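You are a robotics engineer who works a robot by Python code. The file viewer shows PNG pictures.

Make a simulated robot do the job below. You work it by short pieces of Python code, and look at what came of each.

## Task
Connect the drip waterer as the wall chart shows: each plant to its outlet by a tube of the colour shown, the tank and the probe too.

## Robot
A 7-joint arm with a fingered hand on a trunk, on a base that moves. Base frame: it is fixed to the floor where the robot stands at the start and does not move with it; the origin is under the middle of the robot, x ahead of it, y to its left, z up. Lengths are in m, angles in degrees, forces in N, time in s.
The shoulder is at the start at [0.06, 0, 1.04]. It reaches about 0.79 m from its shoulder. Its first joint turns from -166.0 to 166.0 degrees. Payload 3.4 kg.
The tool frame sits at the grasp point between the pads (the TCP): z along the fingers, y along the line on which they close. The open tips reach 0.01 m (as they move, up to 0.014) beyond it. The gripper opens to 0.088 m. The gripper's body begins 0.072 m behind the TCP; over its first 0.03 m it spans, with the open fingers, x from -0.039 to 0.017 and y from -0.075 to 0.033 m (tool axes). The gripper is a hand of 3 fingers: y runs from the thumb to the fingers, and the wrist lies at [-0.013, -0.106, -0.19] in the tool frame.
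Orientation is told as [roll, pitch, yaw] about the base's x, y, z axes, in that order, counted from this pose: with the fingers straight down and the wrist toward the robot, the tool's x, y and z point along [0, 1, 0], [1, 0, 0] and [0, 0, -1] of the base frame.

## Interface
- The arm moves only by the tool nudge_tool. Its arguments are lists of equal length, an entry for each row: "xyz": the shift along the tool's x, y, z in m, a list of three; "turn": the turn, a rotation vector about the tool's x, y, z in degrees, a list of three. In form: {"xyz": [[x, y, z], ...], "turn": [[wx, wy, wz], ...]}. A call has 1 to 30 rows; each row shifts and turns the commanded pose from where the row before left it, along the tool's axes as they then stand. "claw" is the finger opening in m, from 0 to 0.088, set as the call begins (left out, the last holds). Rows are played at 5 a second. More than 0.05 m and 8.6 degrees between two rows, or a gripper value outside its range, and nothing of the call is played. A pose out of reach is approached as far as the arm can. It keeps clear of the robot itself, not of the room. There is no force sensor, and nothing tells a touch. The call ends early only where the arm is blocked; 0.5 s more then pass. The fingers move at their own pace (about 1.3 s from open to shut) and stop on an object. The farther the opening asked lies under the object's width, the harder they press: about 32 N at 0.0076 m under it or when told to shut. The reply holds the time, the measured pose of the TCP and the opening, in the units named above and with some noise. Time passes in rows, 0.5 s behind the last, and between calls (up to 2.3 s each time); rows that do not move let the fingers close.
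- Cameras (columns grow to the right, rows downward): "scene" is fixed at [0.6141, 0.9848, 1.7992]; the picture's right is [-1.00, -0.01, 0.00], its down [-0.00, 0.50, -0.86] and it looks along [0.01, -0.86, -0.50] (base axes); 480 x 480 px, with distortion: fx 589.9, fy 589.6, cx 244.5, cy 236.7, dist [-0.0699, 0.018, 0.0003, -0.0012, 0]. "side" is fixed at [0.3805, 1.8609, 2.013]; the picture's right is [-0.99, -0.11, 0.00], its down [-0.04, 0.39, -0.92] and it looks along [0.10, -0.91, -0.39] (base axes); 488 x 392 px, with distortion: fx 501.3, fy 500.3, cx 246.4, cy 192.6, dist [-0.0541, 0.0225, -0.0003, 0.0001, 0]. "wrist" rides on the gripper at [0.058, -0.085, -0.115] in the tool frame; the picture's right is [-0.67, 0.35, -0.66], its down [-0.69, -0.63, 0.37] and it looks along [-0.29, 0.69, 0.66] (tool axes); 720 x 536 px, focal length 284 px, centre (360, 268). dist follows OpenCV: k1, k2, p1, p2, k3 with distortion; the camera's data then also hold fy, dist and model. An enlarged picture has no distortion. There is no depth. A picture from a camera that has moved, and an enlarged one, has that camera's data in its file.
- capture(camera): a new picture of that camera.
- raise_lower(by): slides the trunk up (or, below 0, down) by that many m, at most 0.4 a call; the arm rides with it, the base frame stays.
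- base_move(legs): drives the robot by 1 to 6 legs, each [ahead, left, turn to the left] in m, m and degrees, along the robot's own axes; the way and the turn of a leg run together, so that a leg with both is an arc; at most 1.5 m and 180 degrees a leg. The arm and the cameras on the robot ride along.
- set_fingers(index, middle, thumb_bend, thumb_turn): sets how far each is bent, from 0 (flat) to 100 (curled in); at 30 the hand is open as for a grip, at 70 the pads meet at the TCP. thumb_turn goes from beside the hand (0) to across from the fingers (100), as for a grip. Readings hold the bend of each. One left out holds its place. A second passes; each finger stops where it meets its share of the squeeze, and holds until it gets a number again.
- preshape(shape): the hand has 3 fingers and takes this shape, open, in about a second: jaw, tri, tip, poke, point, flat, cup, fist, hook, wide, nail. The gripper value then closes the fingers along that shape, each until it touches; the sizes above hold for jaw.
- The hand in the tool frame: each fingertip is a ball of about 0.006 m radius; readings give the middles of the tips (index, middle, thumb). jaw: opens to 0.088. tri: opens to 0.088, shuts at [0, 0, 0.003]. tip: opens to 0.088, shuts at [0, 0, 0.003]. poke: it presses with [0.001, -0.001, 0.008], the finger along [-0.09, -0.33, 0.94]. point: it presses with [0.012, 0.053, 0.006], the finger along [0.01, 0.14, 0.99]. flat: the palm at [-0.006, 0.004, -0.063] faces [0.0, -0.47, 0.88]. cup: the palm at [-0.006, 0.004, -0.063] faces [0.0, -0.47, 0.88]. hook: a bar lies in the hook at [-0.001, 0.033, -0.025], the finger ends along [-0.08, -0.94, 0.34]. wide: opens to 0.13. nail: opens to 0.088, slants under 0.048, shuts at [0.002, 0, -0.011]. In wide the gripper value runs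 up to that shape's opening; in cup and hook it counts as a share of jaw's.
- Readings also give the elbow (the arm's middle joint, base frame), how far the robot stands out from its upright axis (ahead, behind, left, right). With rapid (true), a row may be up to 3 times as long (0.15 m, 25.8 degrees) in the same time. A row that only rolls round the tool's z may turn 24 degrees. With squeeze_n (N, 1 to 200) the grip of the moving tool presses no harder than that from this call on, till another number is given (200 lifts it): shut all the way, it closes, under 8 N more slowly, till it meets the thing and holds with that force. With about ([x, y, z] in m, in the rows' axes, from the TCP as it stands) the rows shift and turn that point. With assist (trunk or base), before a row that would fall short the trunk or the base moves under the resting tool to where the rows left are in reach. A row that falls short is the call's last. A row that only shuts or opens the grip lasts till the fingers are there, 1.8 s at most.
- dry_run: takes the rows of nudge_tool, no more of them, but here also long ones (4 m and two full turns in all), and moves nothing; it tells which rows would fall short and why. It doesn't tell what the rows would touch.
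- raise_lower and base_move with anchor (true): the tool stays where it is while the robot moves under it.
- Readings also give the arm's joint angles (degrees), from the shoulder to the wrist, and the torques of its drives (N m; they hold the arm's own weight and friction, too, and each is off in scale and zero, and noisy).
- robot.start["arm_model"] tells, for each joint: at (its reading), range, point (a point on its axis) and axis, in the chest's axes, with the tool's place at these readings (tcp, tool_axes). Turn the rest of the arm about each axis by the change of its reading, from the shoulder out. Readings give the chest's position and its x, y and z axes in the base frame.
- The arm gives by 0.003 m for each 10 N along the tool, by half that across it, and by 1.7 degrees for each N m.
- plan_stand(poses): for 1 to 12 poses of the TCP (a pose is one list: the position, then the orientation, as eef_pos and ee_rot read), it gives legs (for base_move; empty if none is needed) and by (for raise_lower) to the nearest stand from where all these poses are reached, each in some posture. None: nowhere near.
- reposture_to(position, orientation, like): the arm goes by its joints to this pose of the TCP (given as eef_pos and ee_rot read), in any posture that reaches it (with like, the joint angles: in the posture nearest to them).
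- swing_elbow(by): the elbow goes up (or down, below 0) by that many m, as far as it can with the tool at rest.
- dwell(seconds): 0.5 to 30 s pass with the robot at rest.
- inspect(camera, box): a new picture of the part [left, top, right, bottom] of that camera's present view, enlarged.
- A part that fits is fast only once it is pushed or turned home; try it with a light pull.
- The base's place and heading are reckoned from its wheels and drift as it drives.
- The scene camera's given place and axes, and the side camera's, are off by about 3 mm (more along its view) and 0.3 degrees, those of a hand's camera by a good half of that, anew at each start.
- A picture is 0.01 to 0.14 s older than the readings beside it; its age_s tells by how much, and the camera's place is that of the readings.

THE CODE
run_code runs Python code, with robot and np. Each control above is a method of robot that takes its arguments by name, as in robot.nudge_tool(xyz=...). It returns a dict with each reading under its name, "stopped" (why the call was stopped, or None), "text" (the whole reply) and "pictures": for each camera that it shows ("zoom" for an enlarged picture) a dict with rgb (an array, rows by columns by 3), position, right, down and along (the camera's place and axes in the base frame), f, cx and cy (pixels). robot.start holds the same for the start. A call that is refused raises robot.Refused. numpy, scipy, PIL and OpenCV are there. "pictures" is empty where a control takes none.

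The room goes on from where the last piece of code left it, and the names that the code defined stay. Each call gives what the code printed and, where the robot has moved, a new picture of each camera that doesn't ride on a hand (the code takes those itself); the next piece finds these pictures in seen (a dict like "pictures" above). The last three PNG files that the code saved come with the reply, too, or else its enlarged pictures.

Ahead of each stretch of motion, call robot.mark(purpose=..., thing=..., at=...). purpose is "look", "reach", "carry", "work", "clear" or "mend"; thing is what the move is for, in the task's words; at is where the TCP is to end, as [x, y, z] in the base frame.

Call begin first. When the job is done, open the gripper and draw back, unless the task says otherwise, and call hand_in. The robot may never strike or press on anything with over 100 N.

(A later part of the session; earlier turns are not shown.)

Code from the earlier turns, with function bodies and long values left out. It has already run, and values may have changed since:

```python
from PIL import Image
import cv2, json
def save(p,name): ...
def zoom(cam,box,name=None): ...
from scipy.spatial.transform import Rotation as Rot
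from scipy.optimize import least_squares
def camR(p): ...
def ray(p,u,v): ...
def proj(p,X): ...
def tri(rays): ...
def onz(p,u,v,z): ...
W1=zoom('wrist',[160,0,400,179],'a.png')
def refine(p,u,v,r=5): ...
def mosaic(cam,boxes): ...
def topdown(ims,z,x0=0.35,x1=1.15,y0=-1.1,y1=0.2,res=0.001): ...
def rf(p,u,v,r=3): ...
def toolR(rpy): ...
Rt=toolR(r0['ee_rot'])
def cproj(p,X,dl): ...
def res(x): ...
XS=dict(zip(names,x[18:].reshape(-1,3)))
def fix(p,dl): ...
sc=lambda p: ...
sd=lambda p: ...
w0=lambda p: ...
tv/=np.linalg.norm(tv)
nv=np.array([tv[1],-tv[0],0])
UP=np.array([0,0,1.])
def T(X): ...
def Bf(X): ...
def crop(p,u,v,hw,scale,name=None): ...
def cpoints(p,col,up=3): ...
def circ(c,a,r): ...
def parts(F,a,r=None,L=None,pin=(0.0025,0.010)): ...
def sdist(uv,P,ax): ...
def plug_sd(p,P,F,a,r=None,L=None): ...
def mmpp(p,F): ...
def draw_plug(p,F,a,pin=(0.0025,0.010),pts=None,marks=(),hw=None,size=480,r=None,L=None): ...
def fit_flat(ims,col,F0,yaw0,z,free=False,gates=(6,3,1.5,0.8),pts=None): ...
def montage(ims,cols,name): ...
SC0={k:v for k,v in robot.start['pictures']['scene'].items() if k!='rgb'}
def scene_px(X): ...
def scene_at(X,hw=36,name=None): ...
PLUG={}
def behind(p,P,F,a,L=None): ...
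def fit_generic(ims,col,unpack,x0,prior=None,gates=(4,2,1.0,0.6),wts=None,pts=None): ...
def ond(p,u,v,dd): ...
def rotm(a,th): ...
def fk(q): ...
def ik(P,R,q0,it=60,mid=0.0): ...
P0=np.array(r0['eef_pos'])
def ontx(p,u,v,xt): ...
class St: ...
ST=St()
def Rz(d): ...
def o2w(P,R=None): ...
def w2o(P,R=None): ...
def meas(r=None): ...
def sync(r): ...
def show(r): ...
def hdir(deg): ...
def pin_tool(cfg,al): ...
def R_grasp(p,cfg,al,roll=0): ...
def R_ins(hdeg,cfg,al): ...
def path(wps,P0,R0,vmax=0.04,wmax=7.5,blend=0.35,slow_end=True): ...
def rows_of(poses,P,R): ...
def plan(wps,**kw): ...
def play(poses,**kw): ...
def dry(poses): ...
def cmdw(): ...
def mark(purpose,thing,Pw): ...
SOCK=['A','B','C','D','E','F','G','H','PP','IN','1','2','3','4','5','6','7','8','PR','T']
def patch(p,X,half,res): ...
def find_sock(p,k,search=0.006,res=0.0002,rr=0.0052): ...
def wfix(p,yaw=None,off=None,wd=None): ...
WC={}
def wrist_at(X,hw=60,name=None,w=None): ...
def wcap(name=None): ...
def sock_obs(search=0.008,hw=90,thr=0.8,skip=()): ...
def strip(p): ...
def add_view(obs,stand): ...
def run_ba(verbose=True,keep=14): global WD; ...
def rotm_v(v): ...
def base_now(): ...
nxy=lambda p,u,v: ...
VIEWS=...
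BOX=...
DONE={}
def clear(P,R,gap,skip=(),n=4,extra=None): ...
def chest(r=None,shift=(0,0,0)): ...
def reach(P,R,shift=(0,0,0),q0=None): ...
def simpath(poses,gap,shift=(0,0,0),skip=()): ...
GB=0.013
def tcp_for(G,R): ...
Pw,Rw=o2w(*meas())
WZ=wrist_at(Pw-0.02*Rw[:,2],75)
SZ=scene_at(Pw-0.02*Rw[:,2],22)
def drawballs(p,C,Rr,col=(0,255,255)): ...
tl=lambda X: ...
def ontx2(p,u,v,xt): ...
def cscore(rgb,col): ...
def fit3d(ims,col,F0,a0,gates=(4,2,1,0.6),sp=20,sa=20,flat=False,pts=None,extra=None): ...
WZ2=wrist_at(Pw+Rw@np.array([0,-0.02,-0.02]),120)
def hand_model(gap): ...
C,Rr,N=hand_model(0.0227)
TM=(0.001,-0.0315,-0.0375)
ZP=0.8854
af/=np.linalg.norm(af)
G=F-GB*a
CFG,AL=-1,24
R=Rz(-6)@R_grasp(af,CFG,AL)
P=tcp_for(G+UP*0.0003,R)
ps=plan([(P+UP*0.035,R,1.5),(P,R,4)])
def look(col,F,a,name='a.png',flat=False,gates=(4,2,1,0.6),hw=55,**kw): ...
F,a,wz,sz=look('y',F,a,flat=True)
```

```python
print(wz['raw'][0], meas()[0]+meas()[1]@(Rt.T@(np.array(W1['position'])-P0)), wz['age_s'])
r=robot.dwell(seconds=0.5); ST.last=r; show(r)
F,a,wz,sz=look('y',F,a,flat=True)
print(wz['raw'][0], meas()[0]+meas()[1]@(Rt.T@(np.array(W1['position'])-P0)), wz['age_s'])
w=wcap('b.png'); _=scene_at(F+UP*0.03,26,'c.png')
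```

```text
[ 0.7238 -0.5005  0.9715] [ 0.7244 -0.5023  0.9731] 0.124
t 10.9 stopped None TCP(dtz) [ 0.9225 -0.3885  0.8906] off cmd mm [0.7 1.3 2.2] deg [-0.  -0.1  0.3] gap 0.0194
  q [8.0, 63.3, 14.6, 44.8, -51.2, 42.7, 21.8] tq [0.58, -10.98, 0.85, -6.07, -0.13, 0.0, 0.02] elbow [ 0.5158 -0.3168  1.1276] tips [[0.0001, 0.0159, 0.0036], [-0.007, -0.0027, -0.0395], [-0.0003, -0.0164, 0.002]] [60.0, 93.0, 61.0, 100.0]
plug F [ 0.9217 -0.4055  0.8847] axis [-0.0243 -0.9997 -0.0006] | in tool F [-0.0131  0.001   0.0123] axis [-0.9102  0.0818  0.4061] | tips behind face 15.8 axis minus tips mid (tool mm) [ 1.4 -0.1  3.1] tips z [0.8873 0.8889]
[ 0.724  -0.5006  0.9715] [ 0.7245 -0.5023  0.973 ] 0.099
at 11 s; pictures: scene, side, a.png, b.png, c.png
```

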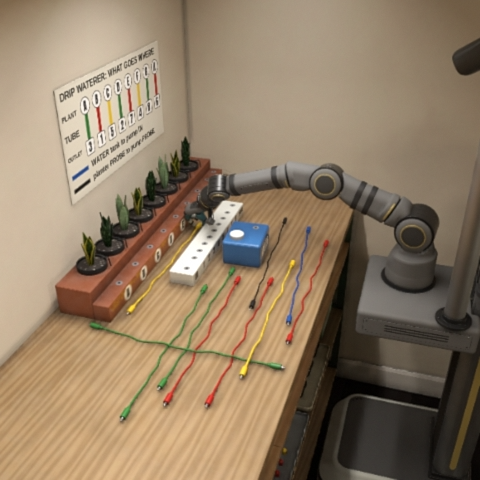

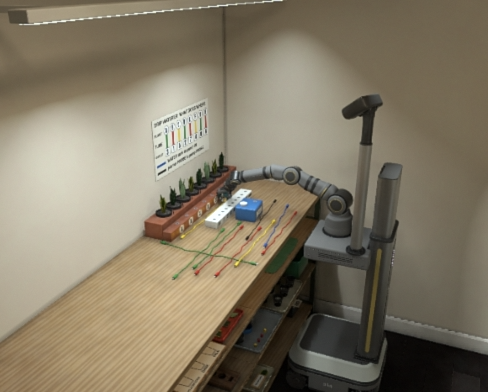

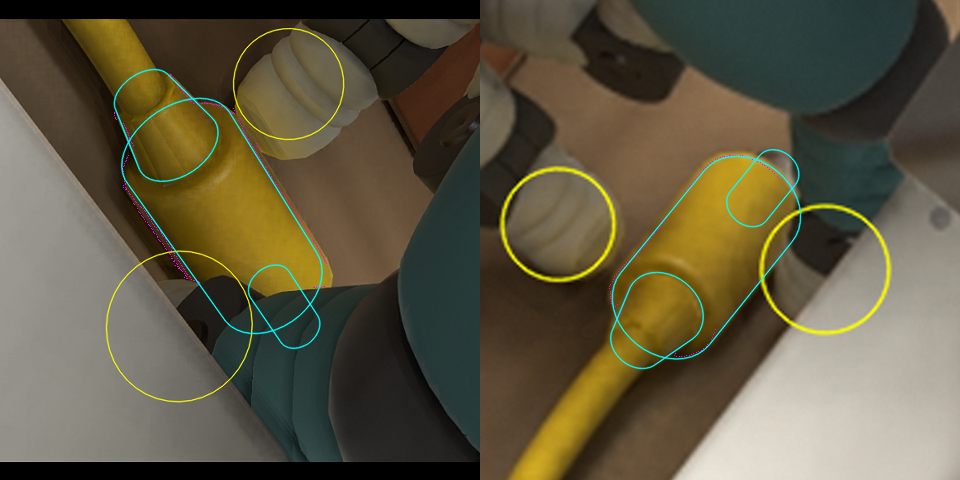

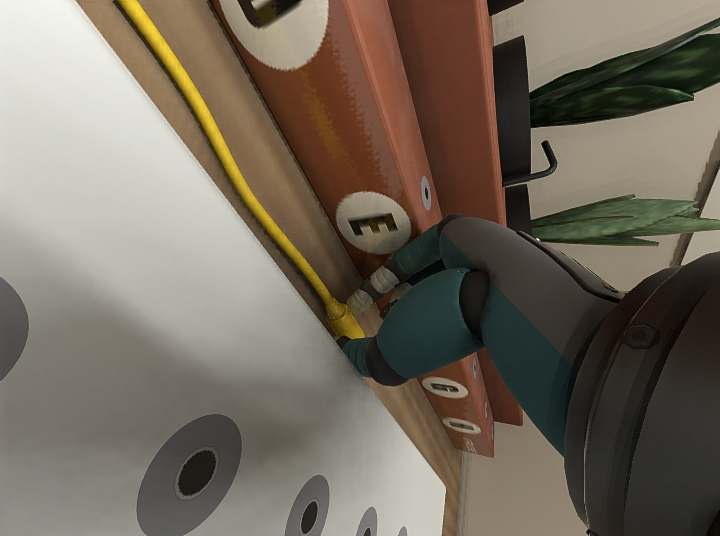

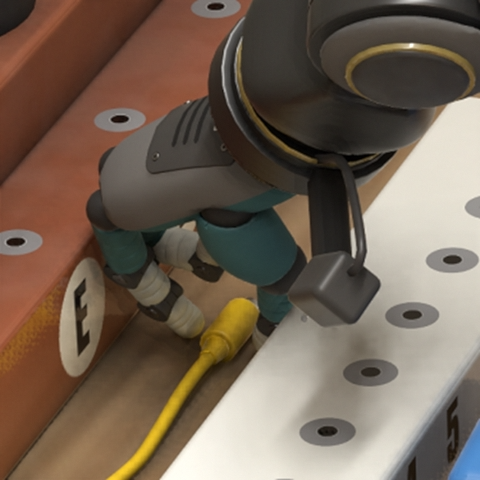

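```python
MP=Rt.T@(np.array(W1['position'])-P0); MR=camR(W1)@Rt   # camera place and axes in the tool frame (start, unloaded)
print(MP,MR)
Ph,Rh=w2o(Pw,Rw); print('hover mount',Rh.T@(WZ['raw'][0]-Ph),np.degrees(Rot.from_matrix((WZ['raw'][1]@Rh).T@MR).as_rotvec()))
def defl(w=None):
    w=w or WC['w']; Pc,Rc=w.get('raw') or (np.array(w['position']),camR(w)); Re=Rc.T@MR; Pe=Pc-Re@MP; P,R=meas()
    return 'defl mm(dtz)',np.round(T(P-Pe)*1000,1),'deg',np.round(T(np.degrees(Rot.from_matrix(R@Re.T).as_rotvec())),2),'enc-cmd',np.round(T(Pe-ST.P)*1000,1)
print(defl())
c,Rc=chest(); p_,R_,_,_=fk(np.array(ST.last['joint angles'])); print(T(c+Rc@p_),T(o2w(meas()[0])))
```

```text
[ 0.0578 -0.0856 -0.1161] [[-0.6709  0.3469 -0.6554]
 [-0.6841 -0.6306  0.3665]
 [-0.2862  0.6942  0.6604]]
hover mount [ 0.0608 -0.0847 -0.115 ] [-0.0343 -0.1236 -0.1586]
('defl mm(dtz)', array([ 0.8, -1.3,  1.2]), 'deg', array([ 0.2 , -0.05, -0.08]), 'enc-cmd', array([-0.1,  2.6,  1. ]))
[ 0.9227 -0.3885  0.8898] [ 0.9225 -0.3885  0.8906]
at 11 s; pictures: none, as the robot has not moved
```

```python
def with_mount(p,mp,mr,P,R):
    q=dict(p); q.pop('raw',None); q['position']=P+R@mp; q['right'],q['down'],q['along']=mr@R.T; return q
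MPh=Rh.T@(WZ['raw'][0]-Ph); MRh=WZ['raw'][1]@Rh
P,R=meas(); print('now mount',R.T@(wz['raw'][0]-P),np.degrees(Rot.from_matrix((wz['raw'][1]@R).T@MR).as_rotvec()))
r1=VIEWS[1]['raw']; R1=toolR([0,-0.1,-17.1]); print('after base move',R1.T@(r1[0]-np.array([0.2322,-0.688,1.1869])),np.degrees(Rot.from_matrix((r1[1]@R1).T@MR).as_rotvec()))
ims=[]
for mp,mr in((MP,MR),(MPh,MRh),(np.array([0.058,-0.085,-0.115]),MR)):
    q=wfix(with_mount(wz,mp,mr,P,R)); Pw2,Rw2=o2w(P,R); tips=Pw2+np.array(ST.last['fingertips'])@Rw2.T
    q['rgb']=drawballs(q,tips[[0,2]],[.006,.0068]); u=proj(q,tips[0]); ims.append(crop(q,u[0],u[1],130,1.5)['rgb'])
    q=wfix(with_mount(WZ,mp,mr,Ph,Rh)); tp=Pw+np.array([[0.0013,0.0177,0.0031]])@Rw.T
    q['rgb']=drawballs(q,tp,[.006]); u=proj(q,tp[0]); ims.append(crop(q,u[0],u[1],97.5,2)['rgb'])
montage([ims[i] for i in(0,2,4,1,3,5)],3,'a.png')
```

```text
now mount [ 0.0597 -0.0867 -0.1153] [-0.0069 -0.2037 -0.0867]
after base move [ 0.058  -0.0857 -0.1166] [ 0.0089  0.0342 -0.2157]
at 11 s; pictures: a.png
```

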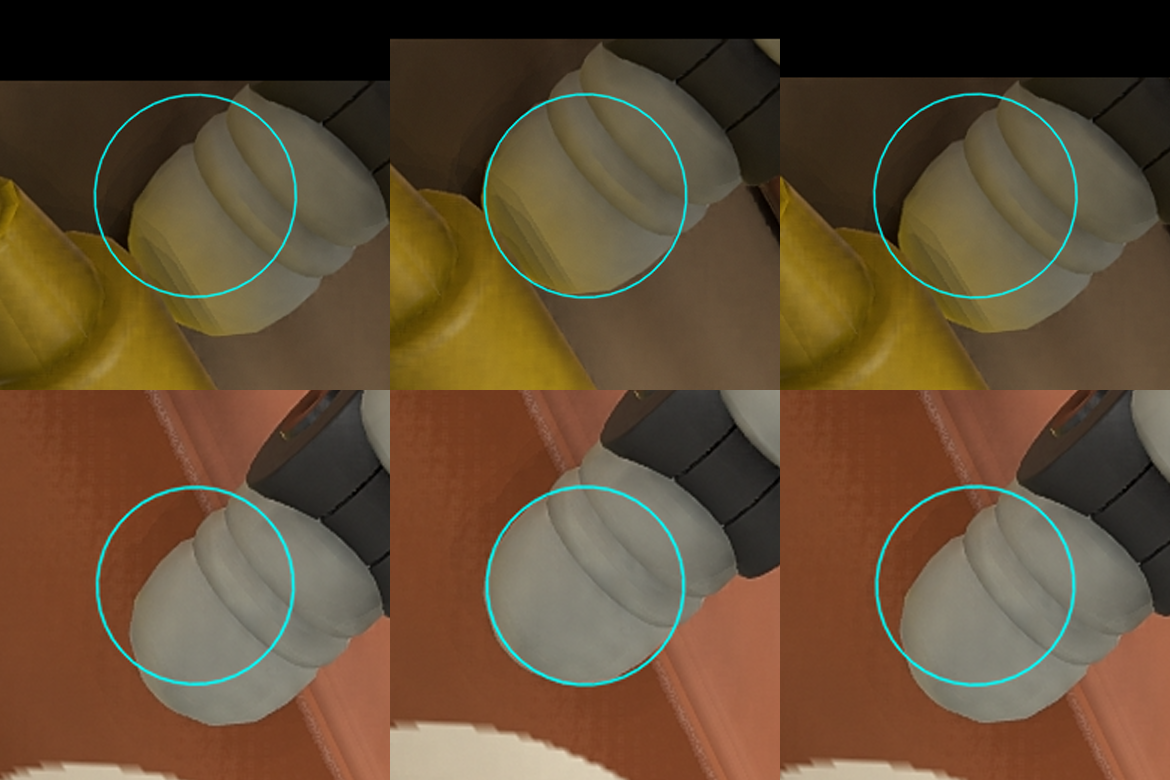

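```python
lib7=r'''
# true mount = hover mount with the correction that matched the fingertip
_q=wfix({'position':MPh,'right':MRh[0],'down':MRh[1],'along':MRh[2]},yaw=0,off=np.zeros(3)); MTP,MTR=_q['position'].copy(),camR(_q)
def localize(obs,sp=0.0015,sr=0.2):
    w=wfix(WC['w']); P,R=w['position'],camR(w); Pw,Rw=o2w(*meas()); P2=Pw+Rw@MTP; P=(P+P2)/2; piv=Pw
    def pose(e): M=rotm_v(np.radians(e[3:])); return piv+M@(P-piv)+e[:3]/1000,R@M.T
    if obs:
        X=np.array([XS[o[0]] for o in obs]); xy=np.array([nxy(o[1],*o[2]) for o in obs]); sg=np.array([0.5/o[1]['f'] for o in obs])
        def f(e):
            Pc,Rc=pose(e); c=(X-Pc)@Rc.T; r=((c[:,:2]/c[:,2:]-xy)/np.hypot(sg,0.00012/c[:,2])[:,None]).ravel()
            return np.r_[np.sign(r)*2*np.sqrt(np.log1p((r/2)**2)),e[:3]/1000/sp,e[3:]/sr]
        def f0(e):
            Pc,Rc=pose(e); c=(X-Pc)@Rc.T; r=((c[:,:2]/c[:,2:]-xy)/np.hypot(sg,0.0005/c[:,2])[:,None]).ravel()
            return np.r_[r,e[:3]/1000/sp,e[3:]/sr]
        so=least_squares(f,least_squares(f0,np.zeros(6),loss='soft_l1').x); e=so.x; sd=np.sqrt(np.diag(np.linalg.inv(so.jac.T@so.jac))); cost=so.cost
    else: e=np.zeros(6); sd=np.ones(6); cost=0
    WC['pose']=pose(e); Pc,Rc=WC['pose']; Rtool=Rc.T@MTR; Ptool=Pc-Rtool@MTP; WC['tool']=(Ptool,Rtool)
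    print('loc',[o[0] for o in obs],'cost',round(cost,1),'tool-reading mm',np.round(T(Ptool-Pw)*1000,1),'tool-cmd',np.round(T(Ptool-cmdw()[0])*1000,1),'sd',np.round(sd[:3],2),'rot',np.round(e[3:],2))
    return Ptool,Rtool
def wloc(p):
    q=dict(p); q['position']=WC['pose'][0]; q['right'],q['down'],q['along']=WC['pose'][1]; return q
def wrist_loc(X,hw=60,name=None):
    w=wloc(WC['w']); u,v=proj(w,X); hh=hw*536/720
    u=np.clip(u,hw,720-hw); v=np.clip(v,hh,536-hh)
    return wloc(zoom('wrist',[int(round(u-hw)),int(round(v-hh)),int(round(u+hw)),int(round(v+hh))],name))
def see(search=0.005,skip=(),**kw):
    wcap(); WC['obs']=sock_obs(search=search,hw=90,thr=0.8,skip=tuple(skip)+tuple(DONE)); return localize(WC['obs'],**kw)
def look(col,F,a,name='a.png',flat=False,gates=(4,2,1,0.6),hw=55,marks=(),use=(0,1),pin=(0.0024,0.0095),**kw):
    wz=wrist_loc(F-0.008*a,hw); sz=scene_at(F-0.008*a,20); WC['wz'],WC['sz']=wz,sz
    F,a,used=fit3d([(wz,sz)[i] for i in use],col,F,a,gates=gates,flat=flat,**kw); us=dict(zip(use,used))
    Pw,Rw=WC['tool']; tips=Pw+np.array(ST.last['fingertips'])@Rw.T
    ims=[]
    for i,p in enumerate((wz,sz)):
        q=dict(p); q['rgb']=drawballs(p,tips[[0,2]],[.006,.0068],(255,255,0)); ims.append(draw_plug(q,F,a,pts=us.get(i),hw=28/mmpp(p,F),marks=marks,pin=pin))
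    montage(ims,2,name)
    mid=(tips[0]+tips[2])/2; s=(F-mid)@a
    print('plug F',T(F),'axis',T(a),'| in tool F',Rw.T@(F-Pw),'axis',Rw.T@a,'\n tips behind face',round(s*1000,1),'axis minus tips mid (dtz mm)',np.round(T(F-s*a-mid)*1000,1),'tips z',tips[[0,2],2])
    return F,a
'''
exec(lib7); print(MTP)
see(); F,a=look('y',F,a,flat=True)
```

```text
[ 0.0606 -0.0858 -0.1147]
loc [] cost 0 tool-reading mm [-1.2 -0.5  0.5] tool-cmd [-0.5  0.8  2.7] sd [1. 1. 1.] rot [0. 0. 0.]
plug F [ 0.9194 -0.4001  0.8879] axis [-0.0247 -0.9997 -0.0042] | in tool F [-0.0089 -0.0006  0.0075] axis [-0.9081  0.0828  0.4106] 
 tips behind face 9.9 axis minus tips mid (dtz mm) [-1.2  0.  -0.6] tips z [0.8878 0.8894]
at 11 s; pictures: a.png
```

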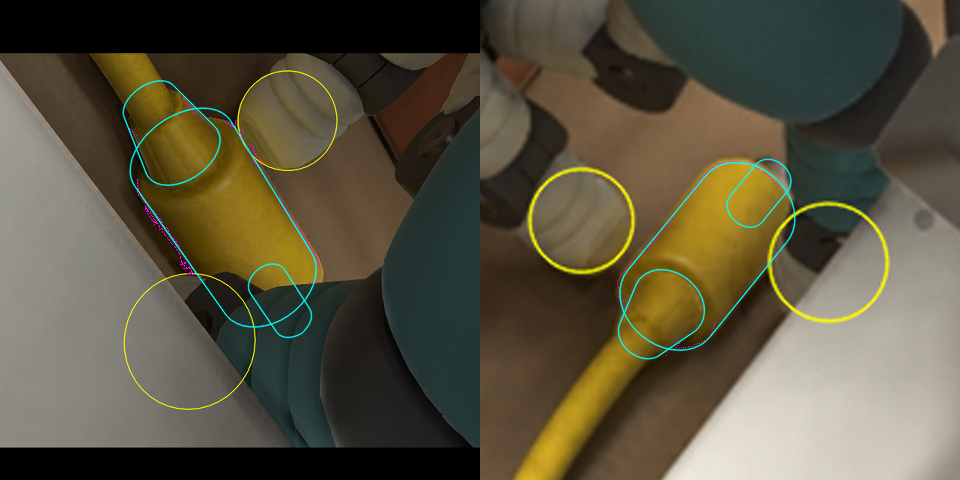

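```python
lib8=r'''
def find_sock(p,k,search=0.006,res=0.0002,rr=0.0056):
    X=XS[k]; c=(X-p['position'])@camR(p)[2]
    if c<0.02: return None
    u=proj(p,X); h,w=p['rgb'].shape[:2]
    if not(8<u[0]<w-8 and 8<u[1]<h-8): return None
    im,g=patch(p,X,search+rr,res); gr=im.astype(np.float32).mean(2)
    n=int(round(rr/res)); yy,xx=np.mgrid[-n:n+1,-n:n+1]*res; d=np.hypot(xx,yy); hr=0.0017 if k in('PP','PR') else 0.0026
    tp=np.clip((d-hr)/0.0006+0.5,0,1).astype(np.float32); m=((d<=rr)&((d<hr+0.0002)|(d>hr+0.0011))).astype(np.float32)
    s=cv2.matchTemplate(gr,tp,cv2.TM_CCOEFF_NORMED,mask=m); s=np.nan_to_num(s,nan=0,posinf=0,neginf=0)
    i,j=np.unravel_index(s.argmax(),s.shape)
    if not(0<i<s.shape[0]-1 and 0<j<s.shape[1]-1): return None
    sub=gr[i:i+2*n+1,j:j+2*n+1]; lo=np.percentile(sub[d<hr*0.7],50); hi=np.percentile(sub[(d>hr+0.0012)&(d<rr)],50)
    if hi-lo<12 or lo>0.62*hi: return None
    wt=np.clip((0.75*hi+0.25*lo-sub)/(0.5*(hi-lo)),0,1)*(d<hr+0.0013)
    di,dj=(wt*yy).sum()/wt.sum(),(wt*xx).sum()/wt.sum()
    Y=X-(g[0]+(i+n)*res+di)*nv-(g[0]+(j+n)*res+dj)*tv
    return proj(p,Y),float(s[i,j]),Y,float(np.sqrt(wt.sum()/np.pi)*res)
def sock_obs(search=0.005,hw=90,thr=0.8,skip=(),maxd=0.6,verbose=False):
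    w=wfix(WC['w']); out=[]; zs=[]
    for k in sorted(SOCK,key=lambda k:np.linalg.norm(XS[k]-w['position'])):
        c=(XS[k]-w['position'])@camR(w)[2]
        if k in skip or c<0.025 or np.linalg.norm(XS[k]-w['position'])>maxd: continue
        u=proj(w,XS[k]); m=0.004*w['f']/c
        if not(m<u[0]<720-m and m<u[1]<536-m): continue
        z=None
        if c<0.1: z=w
        else:
            for zz in zs:
                uz=proj(zz,XS[k]); mz=(search+0.004)*zz['f']/c
                if mz<uz[0]<720-mz and mz<uz[1]<536-mz: z=zz;break
            if z is None: z=wrist_at(XS[k],hw); zs.append(z)
        f=find_sock(z,k,search)
        if verbose: print(k,round(c,3),f and (round(f[1],2),np.round(T(f[2]-XS[k])*1000,1),round(f[3]*1000,2)))
        if f and f[1]>thr and f[3]<0.0036: out.append((k,strip(z),f[0],f[1],f[2]))
    return out
'''
exec(lib8)
O=sock_obs(verbose=True,search=0.007); localize(O); F,a=PLUG['y2b']; F,a=look('y',F,a,flat=True,gates=(2,1,0.6),extra=lambda F,a:[(F[2]-ZP)/0.0005])
```

```text
5 0.051 (0.89, array([-1.8, -0.9,  0. ]), 3.34)
6 0.075 (0.68, array([-1.6, -1.7,  0. ]), 3.25)
E 0.153 (0.93, array([ 2.5, -2.2,  0. ]), 3.27)
F 0.21 None
G 0.266 None
H 0.323 None
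PP 0.364 None
loc ['5', 'E'] cost 0.3 tool-reading mm [-0.6 -1.  -0.3] tool-cmd [0.1 0.3 1.9] sd [0.19 0.29 0.24] rot [ 0.01  0.03 -0.01]
plug F [ 0.9209 -0.4032  0.886 ] axis [-0.0168 -0.9998 -0.0105] | in tool F [-0.0108  0.0005  0.0095] axis [-0.9048  0.0908  0.416 ] 
 tips behind face 12.5 axis minus tips mid (dtz mm) [-0.4  0.  -1.6] tips z [0.887  0.8886]
at 11 s; pictures: a.png
```

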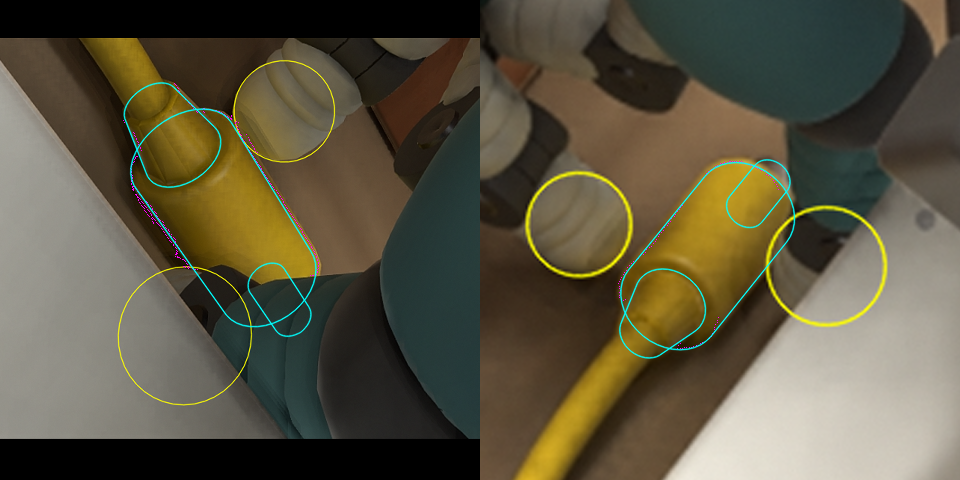

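```python
mark('reach','yellow tube',cmdw()[0]); r=play([(ST.P,ST.R)],claw=0.0,squeeze_n=15)
see(); F,a=look('y',F,a,gates=(2,1,0.6),extra=lambda F,a:[(F[2]-ZP)/0.001])
```

```text
t 11.8 stopped None TCP(dtz) [ 0.9233 -0.3881  0.8907] off cmd mm [1.6 1.8 2.3] deg [-0.4 -0.2  0.3] gap 0.0025
  q [8.0, 63.2, 14.6, 44.9, -51.3, 42.5, 21.9] tq [0.38, -9.95, 0.92, -4.24, 0.07, 0.6, 0.04] elbow [ 0.5158 -0.3168  1.1276] tips [[-0.0001, 0.0113, 0.0058], [-0.007, -0.0027, -0.0395], [0.0003, -0.012, 0.0033]] [62.0, 93.0, 67.0, 100.0]
loc ['5', 'E', 'G'] cost 0.5 tool-reading mm [-0.7 -1.9  0.2] tool-cmd [ 0.9 -0.1  2.5] sd [0.1  0.19 0.15] rot [ 0.07 -0.   -0.07]
plug F [ 0.9205 -0.4035  0.886 ] axis [-0.0597 -0.9982  0.0107] | in tool F [-0.0104 -0.0006  0.01  ] axis [-0.916   0.049   0.3982] 
 tips behind face 11.8 axis minus tips mid (dtz mm) [-0.9  0.  -0.8] tips z [0.8857 0.8877]
at 12 s; pictures: scene, side, a.png
```

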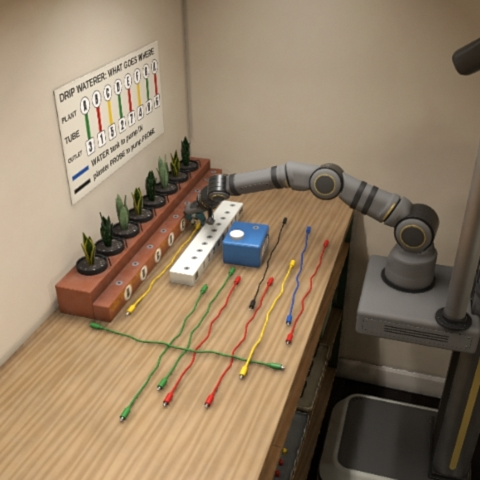

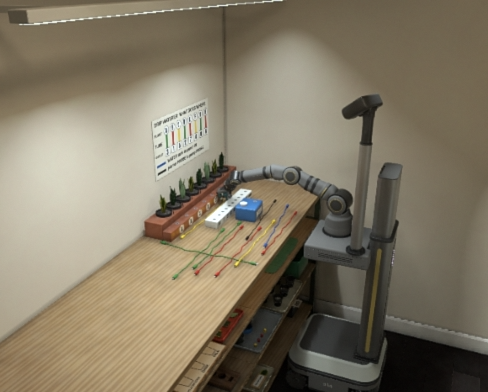

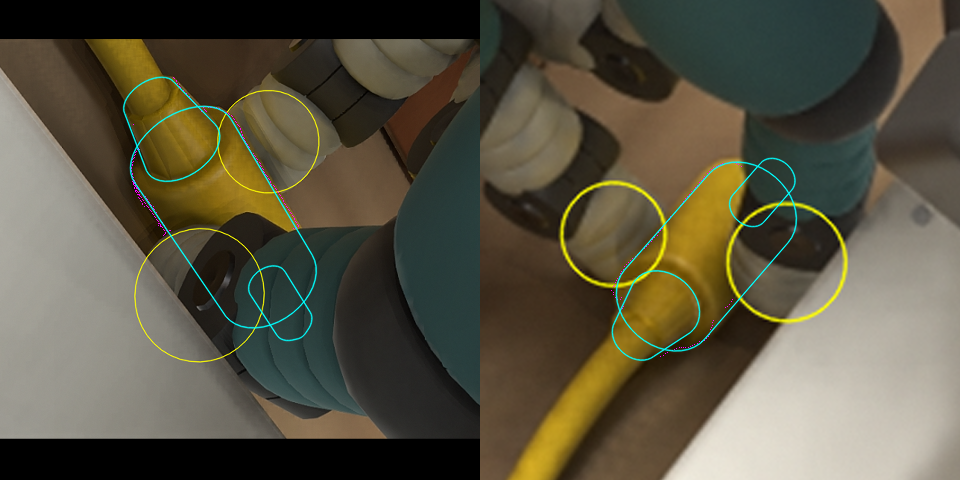

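```python
def inhand(F,a):
    P,R=WC['tool']; return R.T@(F-P),R.T@a
def R_for(at,hdeg):
    """tool rotation that points the held plug (axis at, tool frame) straight down, fingers heading hdeg"""
    z=np.array([0,0,1.]); ht=z-(z@at)*at; ht/=np.linalg.norm(ht); h=hdir(hdeg)
    return np.c_[-UP,h,np.cross(-UP,h)]@np.c_[at,ht,np.cross(at,ht)].T
def P_for(Ft,R,X): return X-R@Ft
Ft,at=np.array([-0.0104,0,0.0095]),pin_tool(-1,24)
Pc,Rc=cmdw(); Ri=R_for(at,30); Ph_=P_for(Ft,Ri,XS['F']+UP*0.028)
Rm=(Rot.from_rotvec(0.6*Rot.from_matrix(Ri@Rc.T).as_rotvec())*Rot.from_matrix(Rc)).as_matrix()
ps=plan([(Pc+UP*0.02,Rc,2.5),(Pc+UP*0.07,Rc,2),(Bf([0.945,-0.42,1.0]),Rm),(Ph_+UP*0.015,Ri),(Ph_,Ri,1.5)])
print(simpath(ps[5:],0.012)); d=dry(ps); print(d)
if d.startswith('every'):
    mark('carry','yellow tube to plant F',P_for(Ft,Ri,XS['F'])); r=play(ps)
    Pw,Rw=see(); F,a=look('y',Pw+Rw@Ft,Rw@at,marks=[XS['F']]); wcap('b.png')
```

```text
(16, [('itip-pots', 12.1), ('itip-box', 13.0), ('index-pots', 14.4), ('index-box', 17.0), ('ttip-pots', 24.9)], [28, 58, 20, 62, -14, -8, 70], 0.0001)
every row is in reach
t 16.7 stopped None TCP(dtz) [ 0.9795 -0.4513  0.9715] off cmd mm [1.  0.4 0.2] deg [-0.1 -0.   0.1] gap 0.0035
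  q [29.1, 58.1, 21.4, 62.1, -10.5, -8.1, 65.7] tq [-0.16, -12.35, 1.86, -6.8, 0.01, -0.92, 0.03] elbow [ 0.4842 -0.3976  1.1523] tips [[0.0014, 0.009, 0.0032], [-0.0065, -0.0005, -0.0504], [0.0005, -0.0096, 0.0023]] [65.0, 100.0, 68.0, 100.0]
loc ['F', 'E', 'H', 'PP'] cost 1.6 tool-reading mm [-1.4 -0.7  0.4] tool-cmd [-0.3 -0.3  0.5] sd [0.22 0.12 0.19] rot [ 0.12 -0.03  0.13]
plug F [ 0.9842 -0.4459  0.9539] axis [ 0.2826  0.5448 -0.7896] | in tool F [-0.0131 -0.0022  0.0149] axis [-0.5123 -0.3276  0.7939] 
 tips behind face 17.4 axis minus tips mid (dtz mm) [-1.2 -5.2 -4. ] tips z [0.9719 0.9714]
at 18 s; pictures: scene, side, a.png, b.png
```

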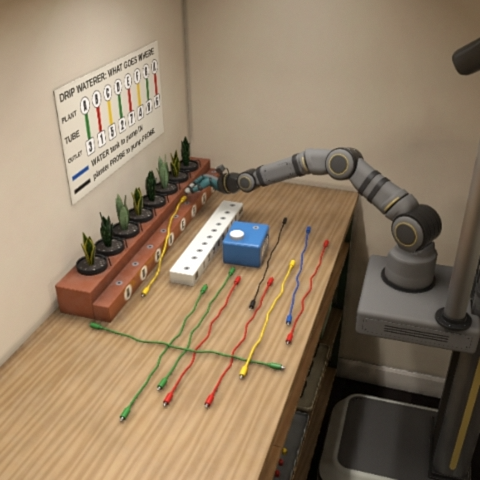

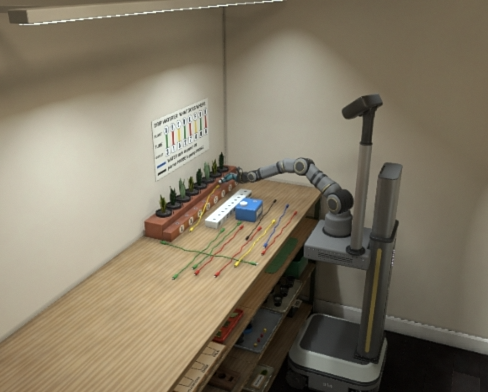

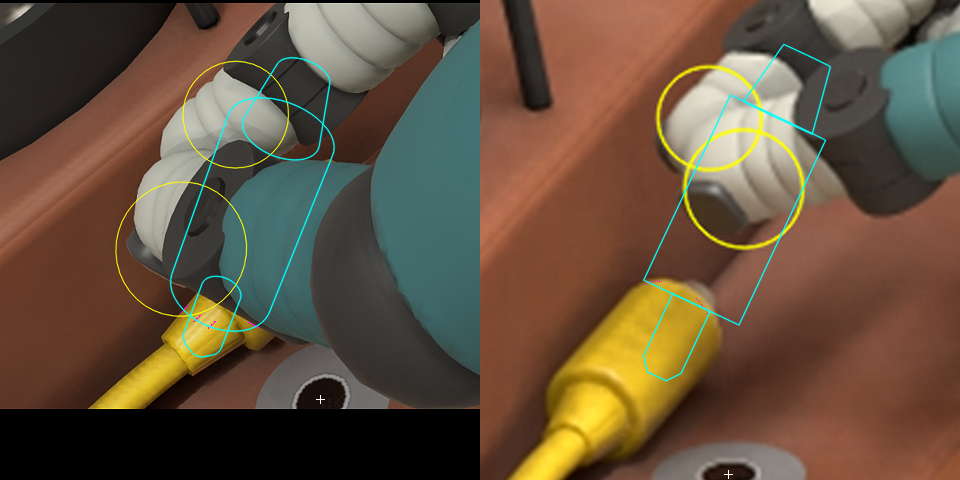

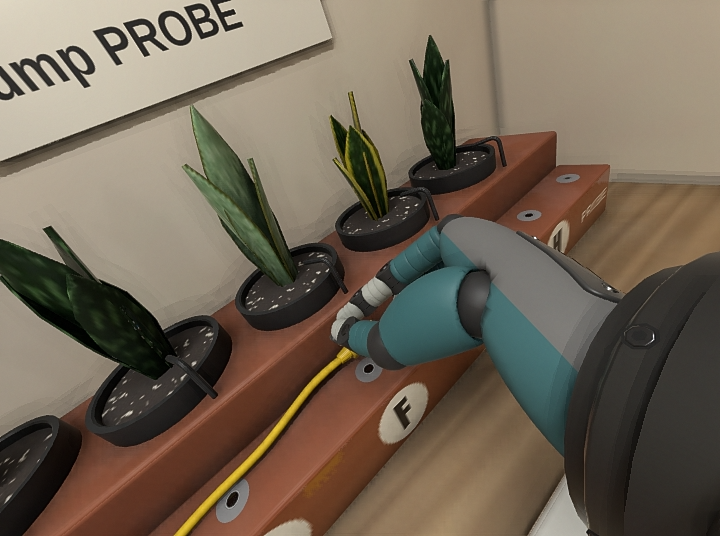

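```python
w=wcap(); print(w['position'])
Pw,Rw=see()
sz=scene_at(XS['F']+0.02*tv,36,'b.png')
s2=sc(zoom('scene',[110,180,230,320],'c.png'))
M=onz(WC['sz'],*proj(WC['sz'],XS['F']),0.93)
F,a=look('y',XS['F']+Bf([0.012,0.003,0.006]),-tv,flat=True,gates=(8,4,2,1,0.6),extra=lambda F,a:[(F[2]-0.9361)/0.0005])
```

```text
[ 0.7129 -0.6419  1.0728]
loc ['F', 'E', 'H', 'PP'] cost 1.5 tool-reading mm [-1.3 -0.7  0.4] tool-cmd [-0.3 -0.2  0.6] sd [0.22 0.12 0.19] rot [ 0.14 -0.04  0.11]
plug F [ 0.9943 -0.4487  0.9413] axis [ 0.0041 -1.      0.0015] | in tool F [-0.0217  0.0053  0.0266] axis [-0.2002  0.8661 -0.458 ] 
 tips behind face -1.5 axis minus tips mid (dtz mm) [ 13.7   0.  -30.3] tips z [0.9719 0.9715]
at 18 s; pictures: b.png, c.png, a.png
```

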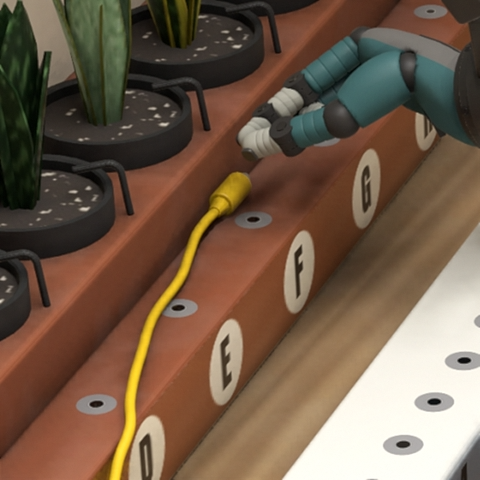

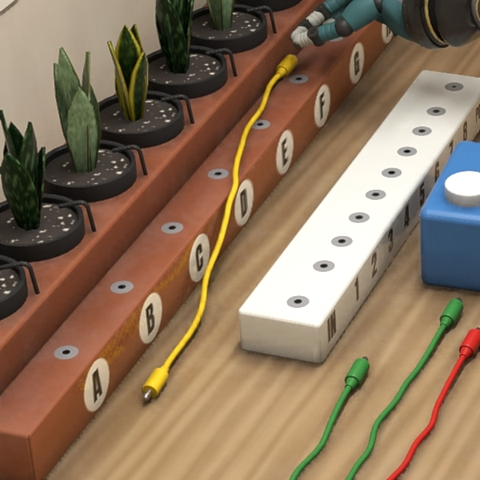

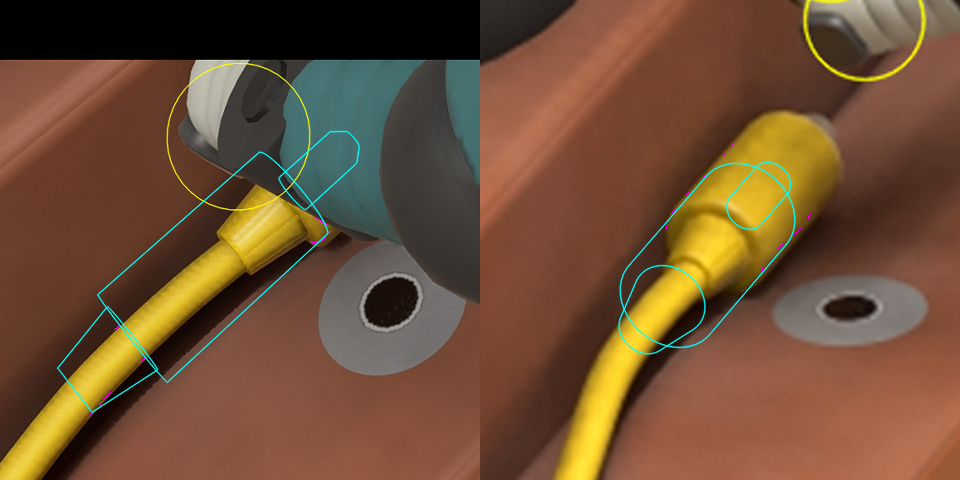

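```python
sz=WC['sz']; 
def flat_from(p,uv_mid,uv_dir,z):
    M=onz(p,*uv_mid,z); a=onz(p,*uv_dir,z)-M; a/=np.linalg.norm(a); return M+0.012*a,a
q=crop(sz,*(lambda c,hw:(c[0],c[1],hw,240/hw))(proj(sz,F-0.008*a),28/mmpp(sz,F)))
Fb,ab=flat_from(q,(275,200),(335,130),0.9361)
(Fb,ab,_,_),u1=fit_flat([sz],'y',Fb,np.degrees(np.arctan2(ab[1],ab[0])),0.9361,gates=(3,1.5,0.7)); print(T(Fb),T(ab))
Fa,aa=flat_from(s2,(156,380),(146,401),ZP); sa=scene_at(Fa,20)
(Fa,aa,_,_),u2=fit_flat([sa],'y',Fa,np.degrees(np.arctan2(aa[1],aa[0])),ZP,gates=(3,1.5,0.7)); print(T(Fa),T(aa))
PLUG['y2a']=(Fa,aa); PLUG['y2b']=(Fb,ab)
montage([draw_plug(sz,Fb,ab,pts=u1[0]),draw_plug(sa,Fa,aa,pts=u2[0])],2,'a.png')
G=Fa-GB*aa
for al in(20,30,45):
    R=R_grasp(aa,1,al); print(al,clear(tcp_for(G,R),R,0.022),reach(tcp_for(G,R),R))
```

```text
[ 0.9987 -0.4716  0.9361] [ 0.0116 -0.9999  0.    ]
[ 0.9308 -0.0045  0.8854] [-0.0661  0.9978  0.    ]
20 [('index-ledge', -9.0), ('mid-ledge', -7.0), ('itip-ledge', 5.5), ('palm-ledge', 10.5)] (np.float64(0.592), [-10, 82, 55, 19, -53, 45, 28], 0.0189)
30 [('index-ledge', -9.3), ('mid-ledge', -7.3), ('palm-ledge', 3.2), ('itip-ledge', 5.5)] (np.float64(0.584), [-5, 87, 75, 22, -62, 42, 26], 0.0119)
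45 [('index-ledge', -9.8), ('mid-ledge', -7.5), ('palm-ledge', -3.7), ('itip-ledge', 5.5)] (np.float64(0.578), [-5, 92, 85, 14, -49, 40, 13], 0.0024)
at 18 s; pictures: a.png
```

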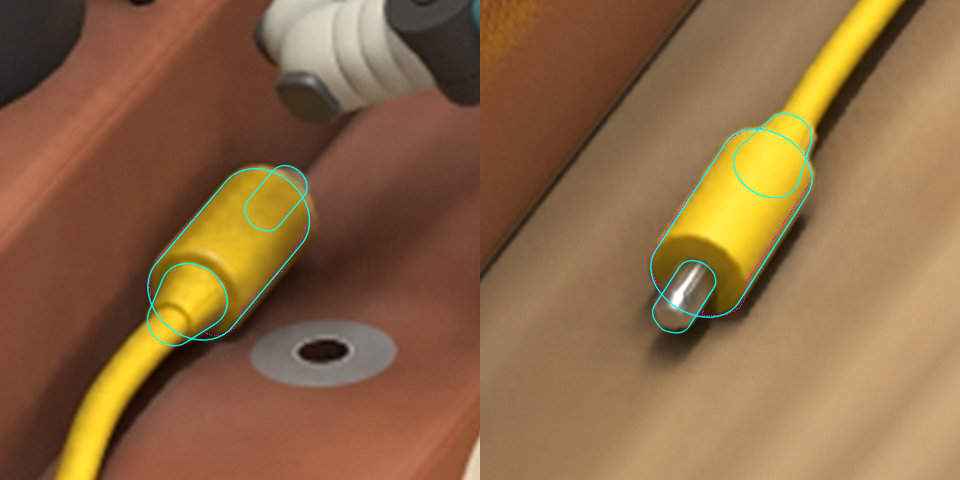

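```python
def replug(k,z=None,hw=20):
    F,a=PLUG[k]; z=z or ZP; u=proj(sc(SC0),F); p=scene_at(F-0.012*a,hw)
    (F,a,_,_),u=fit_flat([p],k[0],F,np.degrees(np.arctan2(a[1],a[0])),z,gates=(4,2,1,0.6)); PLUG[k]=(F,a); return p,u[0]
for k in PLUG:
    if not k.startswith('y2'): replug(k)
F,a=PLUG['y1b']; print(T(F),T(a)); G=F-GB*a
Pc,Rc=cmdw()
for al in(0,20,30):
    R=R_grasp(a,-1,al); P=tcp_for(G,R)
    ps=plan([(Pc+UP*0.05-nv*0.06,Rc),(Bf([0.66,-0.28,1.05]),R),(P+UP*0.07,R)])
    print(al,simpath(ps,0.012),clear(P,R,0.03),dry(ps))
Image.fromarray(np.zeros((8,8,3),np.uint8)).save('a.png')
```

```text
[ 0.5898 -0.2718  0.8854] [-0.0096 -1.      0.    ]
0 (18, [('itip-pots', 26.3), ('index-pots', 28.6), ('itip-box', 31.2), ('index-box', 35.4), ('index-tank', 47.5)], [126, 30, 138, 145, -57, 31, 54], 0.0001) [('mid-table', 24.6), ('index-tank', 41.9), ('mid-tank', 45.7), ('palm-tank', 52.5)] every row is in reach
20 (20, [('itip-pots', 26.4), ('index-pots', 28.7), ('itip-box', 31.3), ('index-box', 35.5), ('index-tank', 46.8)], [47, -36, 60, 143, 10, 24, 2], 0.0001) [('mid-table', 27.5), ('index-tank', 41.8), ('mid-tank', 45.6), ('palm-tank', 51.8)] every row is in reach
30 (21, [('itip-pots', 26.5), ('index-pots', 28.7), ('itip-box', 31.4), ('index-box', 35.5), ('index-tank', 46.1)], [22, -17, 48, 141, -50, 37, 55], 0.0001) [('mid-table', 27.6), ('index-tank', 41.7), ('mid-tank', 45.5), ('palm-tank', 51.6)] every row is in reach
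at 18 s; pictures: scene, side, a.png
```

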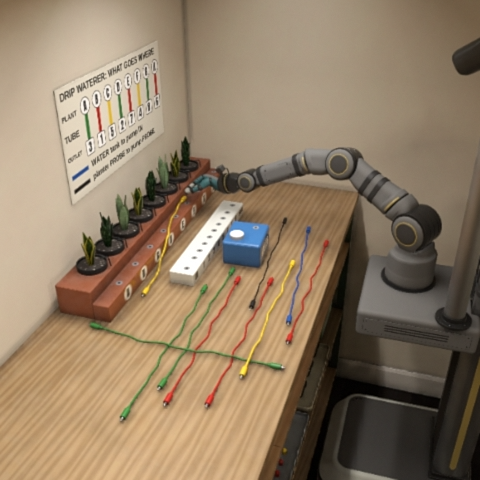

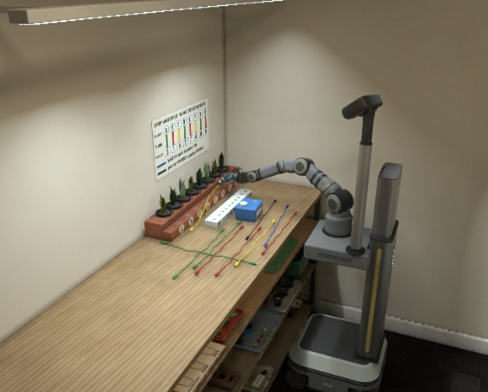

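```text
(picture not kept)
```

```python
R=R_grasp(a,-1,30); P=tcp_for(G,R)
ps=plan([(Pc+UP*0.05-nv*0.06,Rc),(Bf([0.66,-0.28,1.05]),R),(P+UP*0.06,R)])
mark('reach','yellow tube',P); r=play(ps)
r=robot.preshape(shape='nail'); ST.last=r; show(r)
r=play([(ST.P,ST.R)],claw=0.023,squeeze_n=5)
Pw,Rw=see(search=0.008)
wrist_loc(Pw-0.012*Rw[:,2],70,'a.png'); _=scene_at(Pw-0.02*Rw[:,2],22,'b.png'); wcap('c.png')
```

```text
t 22.6 stopped None TCP(dtz) [ 0.5887 -0.2565  0.9501] off cmd mm [-1.2  0.8  2.1] deg [-0.2  0.1 -0. ] gap 0.0
  q [28.9, -17.0, 54.9, 141.4, -50.2, 34.8, 56.7] tq [-0.09, -1.21, -0.71, -5.91, -0.18, 0.16, 0.0] elbow [ 0.2357 -0.2399  1.2949] tips [[0.0032, -0.008, -0.0013], [-0.0076, -0.0018, -0.0452], [-0.005, 0.0053, -0.0009]] [74.0, 97.0, 71.0, 100.0]
t 23.7 stopped None TCP(dtz) [ 0.5897 -0.256   0.9502] off cmd mm [-0.2  1.3  2.2] deg [-0.2  0.1 -0. ] gap 0.0806
  q [29.0, -16.8, 54.9, 141.3, -50.2, 34.8, 56.7] tq [0.13, -1.45, -0.5, -5.94, -0.24, 0.21, 0.09] elbow [ 0.2325 -0.2424  1.2967] tips [[-0.0001, 0.0477, 0.0033], [-0.0067, -0.0028, -0.039], [0.0001, -0.046, 0.0026]] [32.0, 93.0, 33.0, 97.0]
t 26.4 stopped None TCP(dtz) [ 0.5901 -0.256   0.9501] off cmd mm [0.2 1.3 2.1] deg [-0.2  0.1 -0. ] gap 0.0236
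  q [29.1, -16.6, 55.0, 141.2, -50.4, 34.8, 56.8] tq [0.5, -1.1, -0.42, -6.17, -0.29, 0.29, 0.12] elbow [ 0.236  -0.2366  1.2949] tips [[0.0023, 0.017, -0.0107], [-0.0067, -0.0028, -0.039], [0.0009, -0.0182, -0.0114]] [71.0, 93.0, 50.0, 100.0]
loc ['1', '2', 'C', 'E'] cost 0.5 tool-reading mm [-1.8 -1.7 -0.3] tool-cmd [-1.6 -0.4  1.8] sd [0.64 0.37 0.57] rot [-0.04 -0.04  0.04]
at 26 s; pictures: scene, side, a.png, b.png, c.png
```

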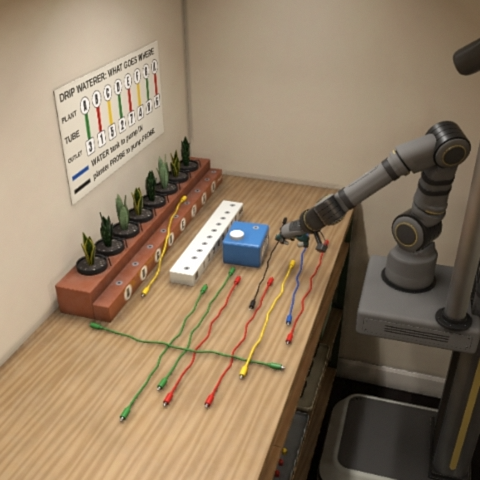

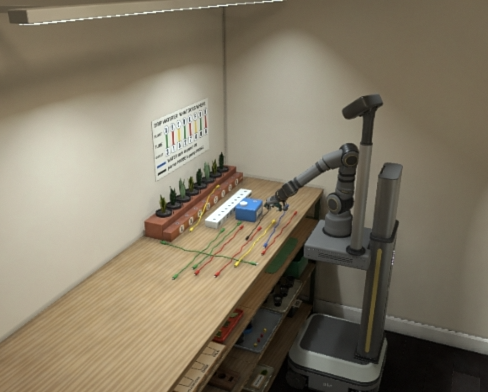

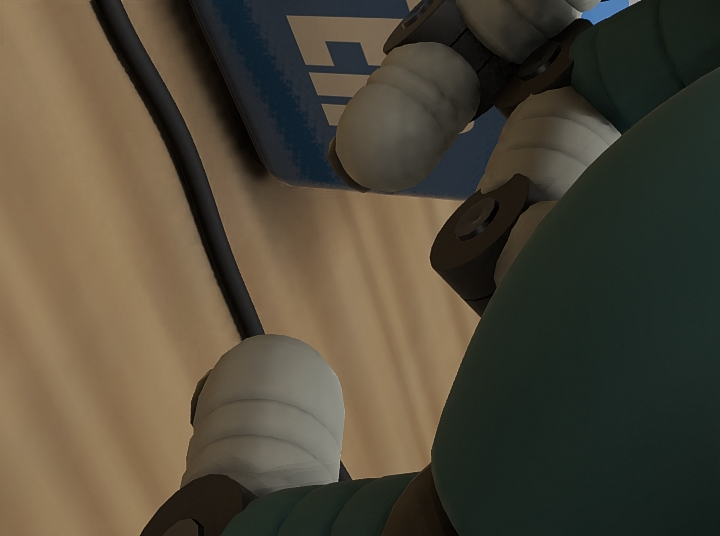

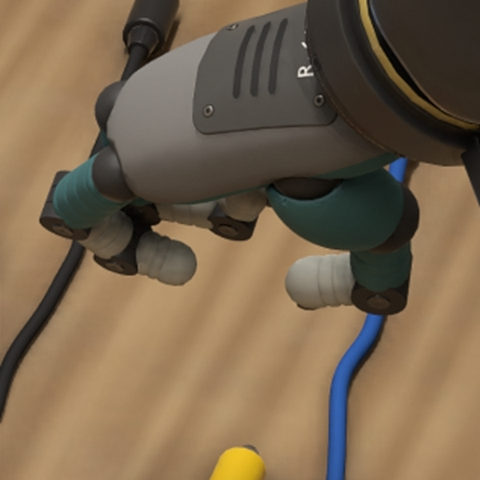

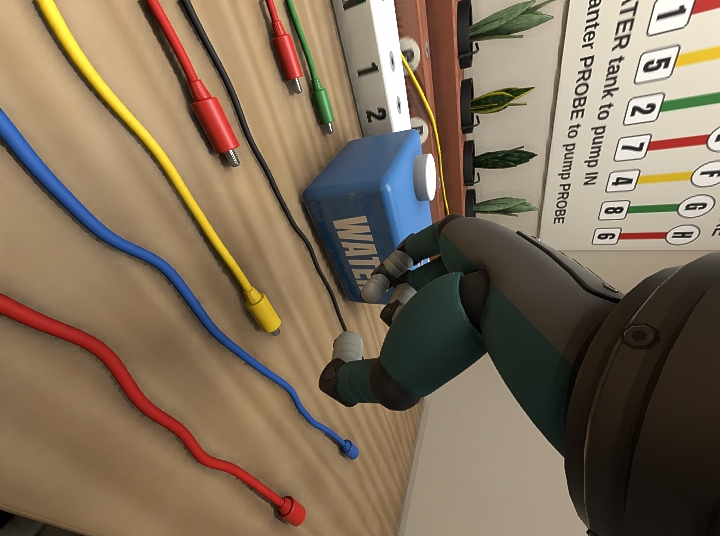

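```python
F,a=look('y',*PLUG['y1b'],flat=True,extra=lambda F,a:[(F[2]-ZP)/0.0004])
def goto_tool(Pt,Rt_,pre=(),n=3,**kw):
    """move so that the seen tool pose becomes (Pt,Rt_), with the last seen offset taken out"""
    Pc,Rc=cmdw(); Ps,Rs=WC['tool']; dR=Rc@Rs.T
    cv=lambda P,R:(P+(Pc-Ps),dR@R)
    return play(plan([cv(w[0],w[1])+tuple(w[2:]) for w in pre]+[cv(Pt,Rt_)+(n,)]),**kw)
af=a*[1,1,0]; af/=np.linalg.norm(af); G=F-GB*a; G[2]=ZP+0.0003
R=R_grasp(af,-1,30); tm=np.array(ST.last['fingertips'])[[0,2]].mean(0); P=G-R@tm
mark('reach','yellow tube',P); r=goto_tool(P,R,pre=[(P+UP*0.015,R,2)],n=2)
see(); F,a=look('y',F,a,flat=True,extra=lambda F,a:[(F[2]-ZP)/0.0004])
```

```text
plug F [ 0.5899 -0.2719  0.8853] axis [-0.0009 -1.      0.0048] | in tool F [0.02   0.0016 0.063 ] axis [-0.868   0.0095  0.4965] 
 tips behind face 20.8 axis minus tips mid (dtz mm) [  2.1  -0.4 -73.4] tips z [0.958  0.9592]
t 28.1 stopped None TCP(dtz) [ 0.5935 -0.2658  0.8773] off cmd mm [ 1.3 -0.4  2.2] deg [ 0.  -0.1  0.1] gap 0.024
  q [42.8, 13.0, 70.8, 144.7, -91.6, 49.8, 91.3] tq [0.2, -2.34, 1.4, -2.36, 0.16, -0.69, 0.12] elbow [ 0.345  -0.3152  1.2904] tips [[0.0023, 0.017, -0.0107], [-0.0067, -0.0028, -0.039], [0.0009, -0.0182, -0.0114]] [71.0, 93.0, 50.0, 100.0]
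loc [] cost 0 tool-reading mm [-1.2 -0.5  1.3] tool-cmd [ 0.1 -0.9  3.5] sd [1. 1. 1.] rot [0. 0. 0.]
plug F [ 0.5883 -0.2697  0.8865] axis [-0.0536 -0.9984 -0.0166] | in tool F [-0.0069 -0.004  -0.0052] axis [-0.8567 -0.055   0.5128] 
 tips behind face 10.4 axis minus tips mid (dtz mm) [-2.8  0.2 -0.7] tips z [0.8867 0.888 ]
at 28 s; pictures: scene, side, a.png
```

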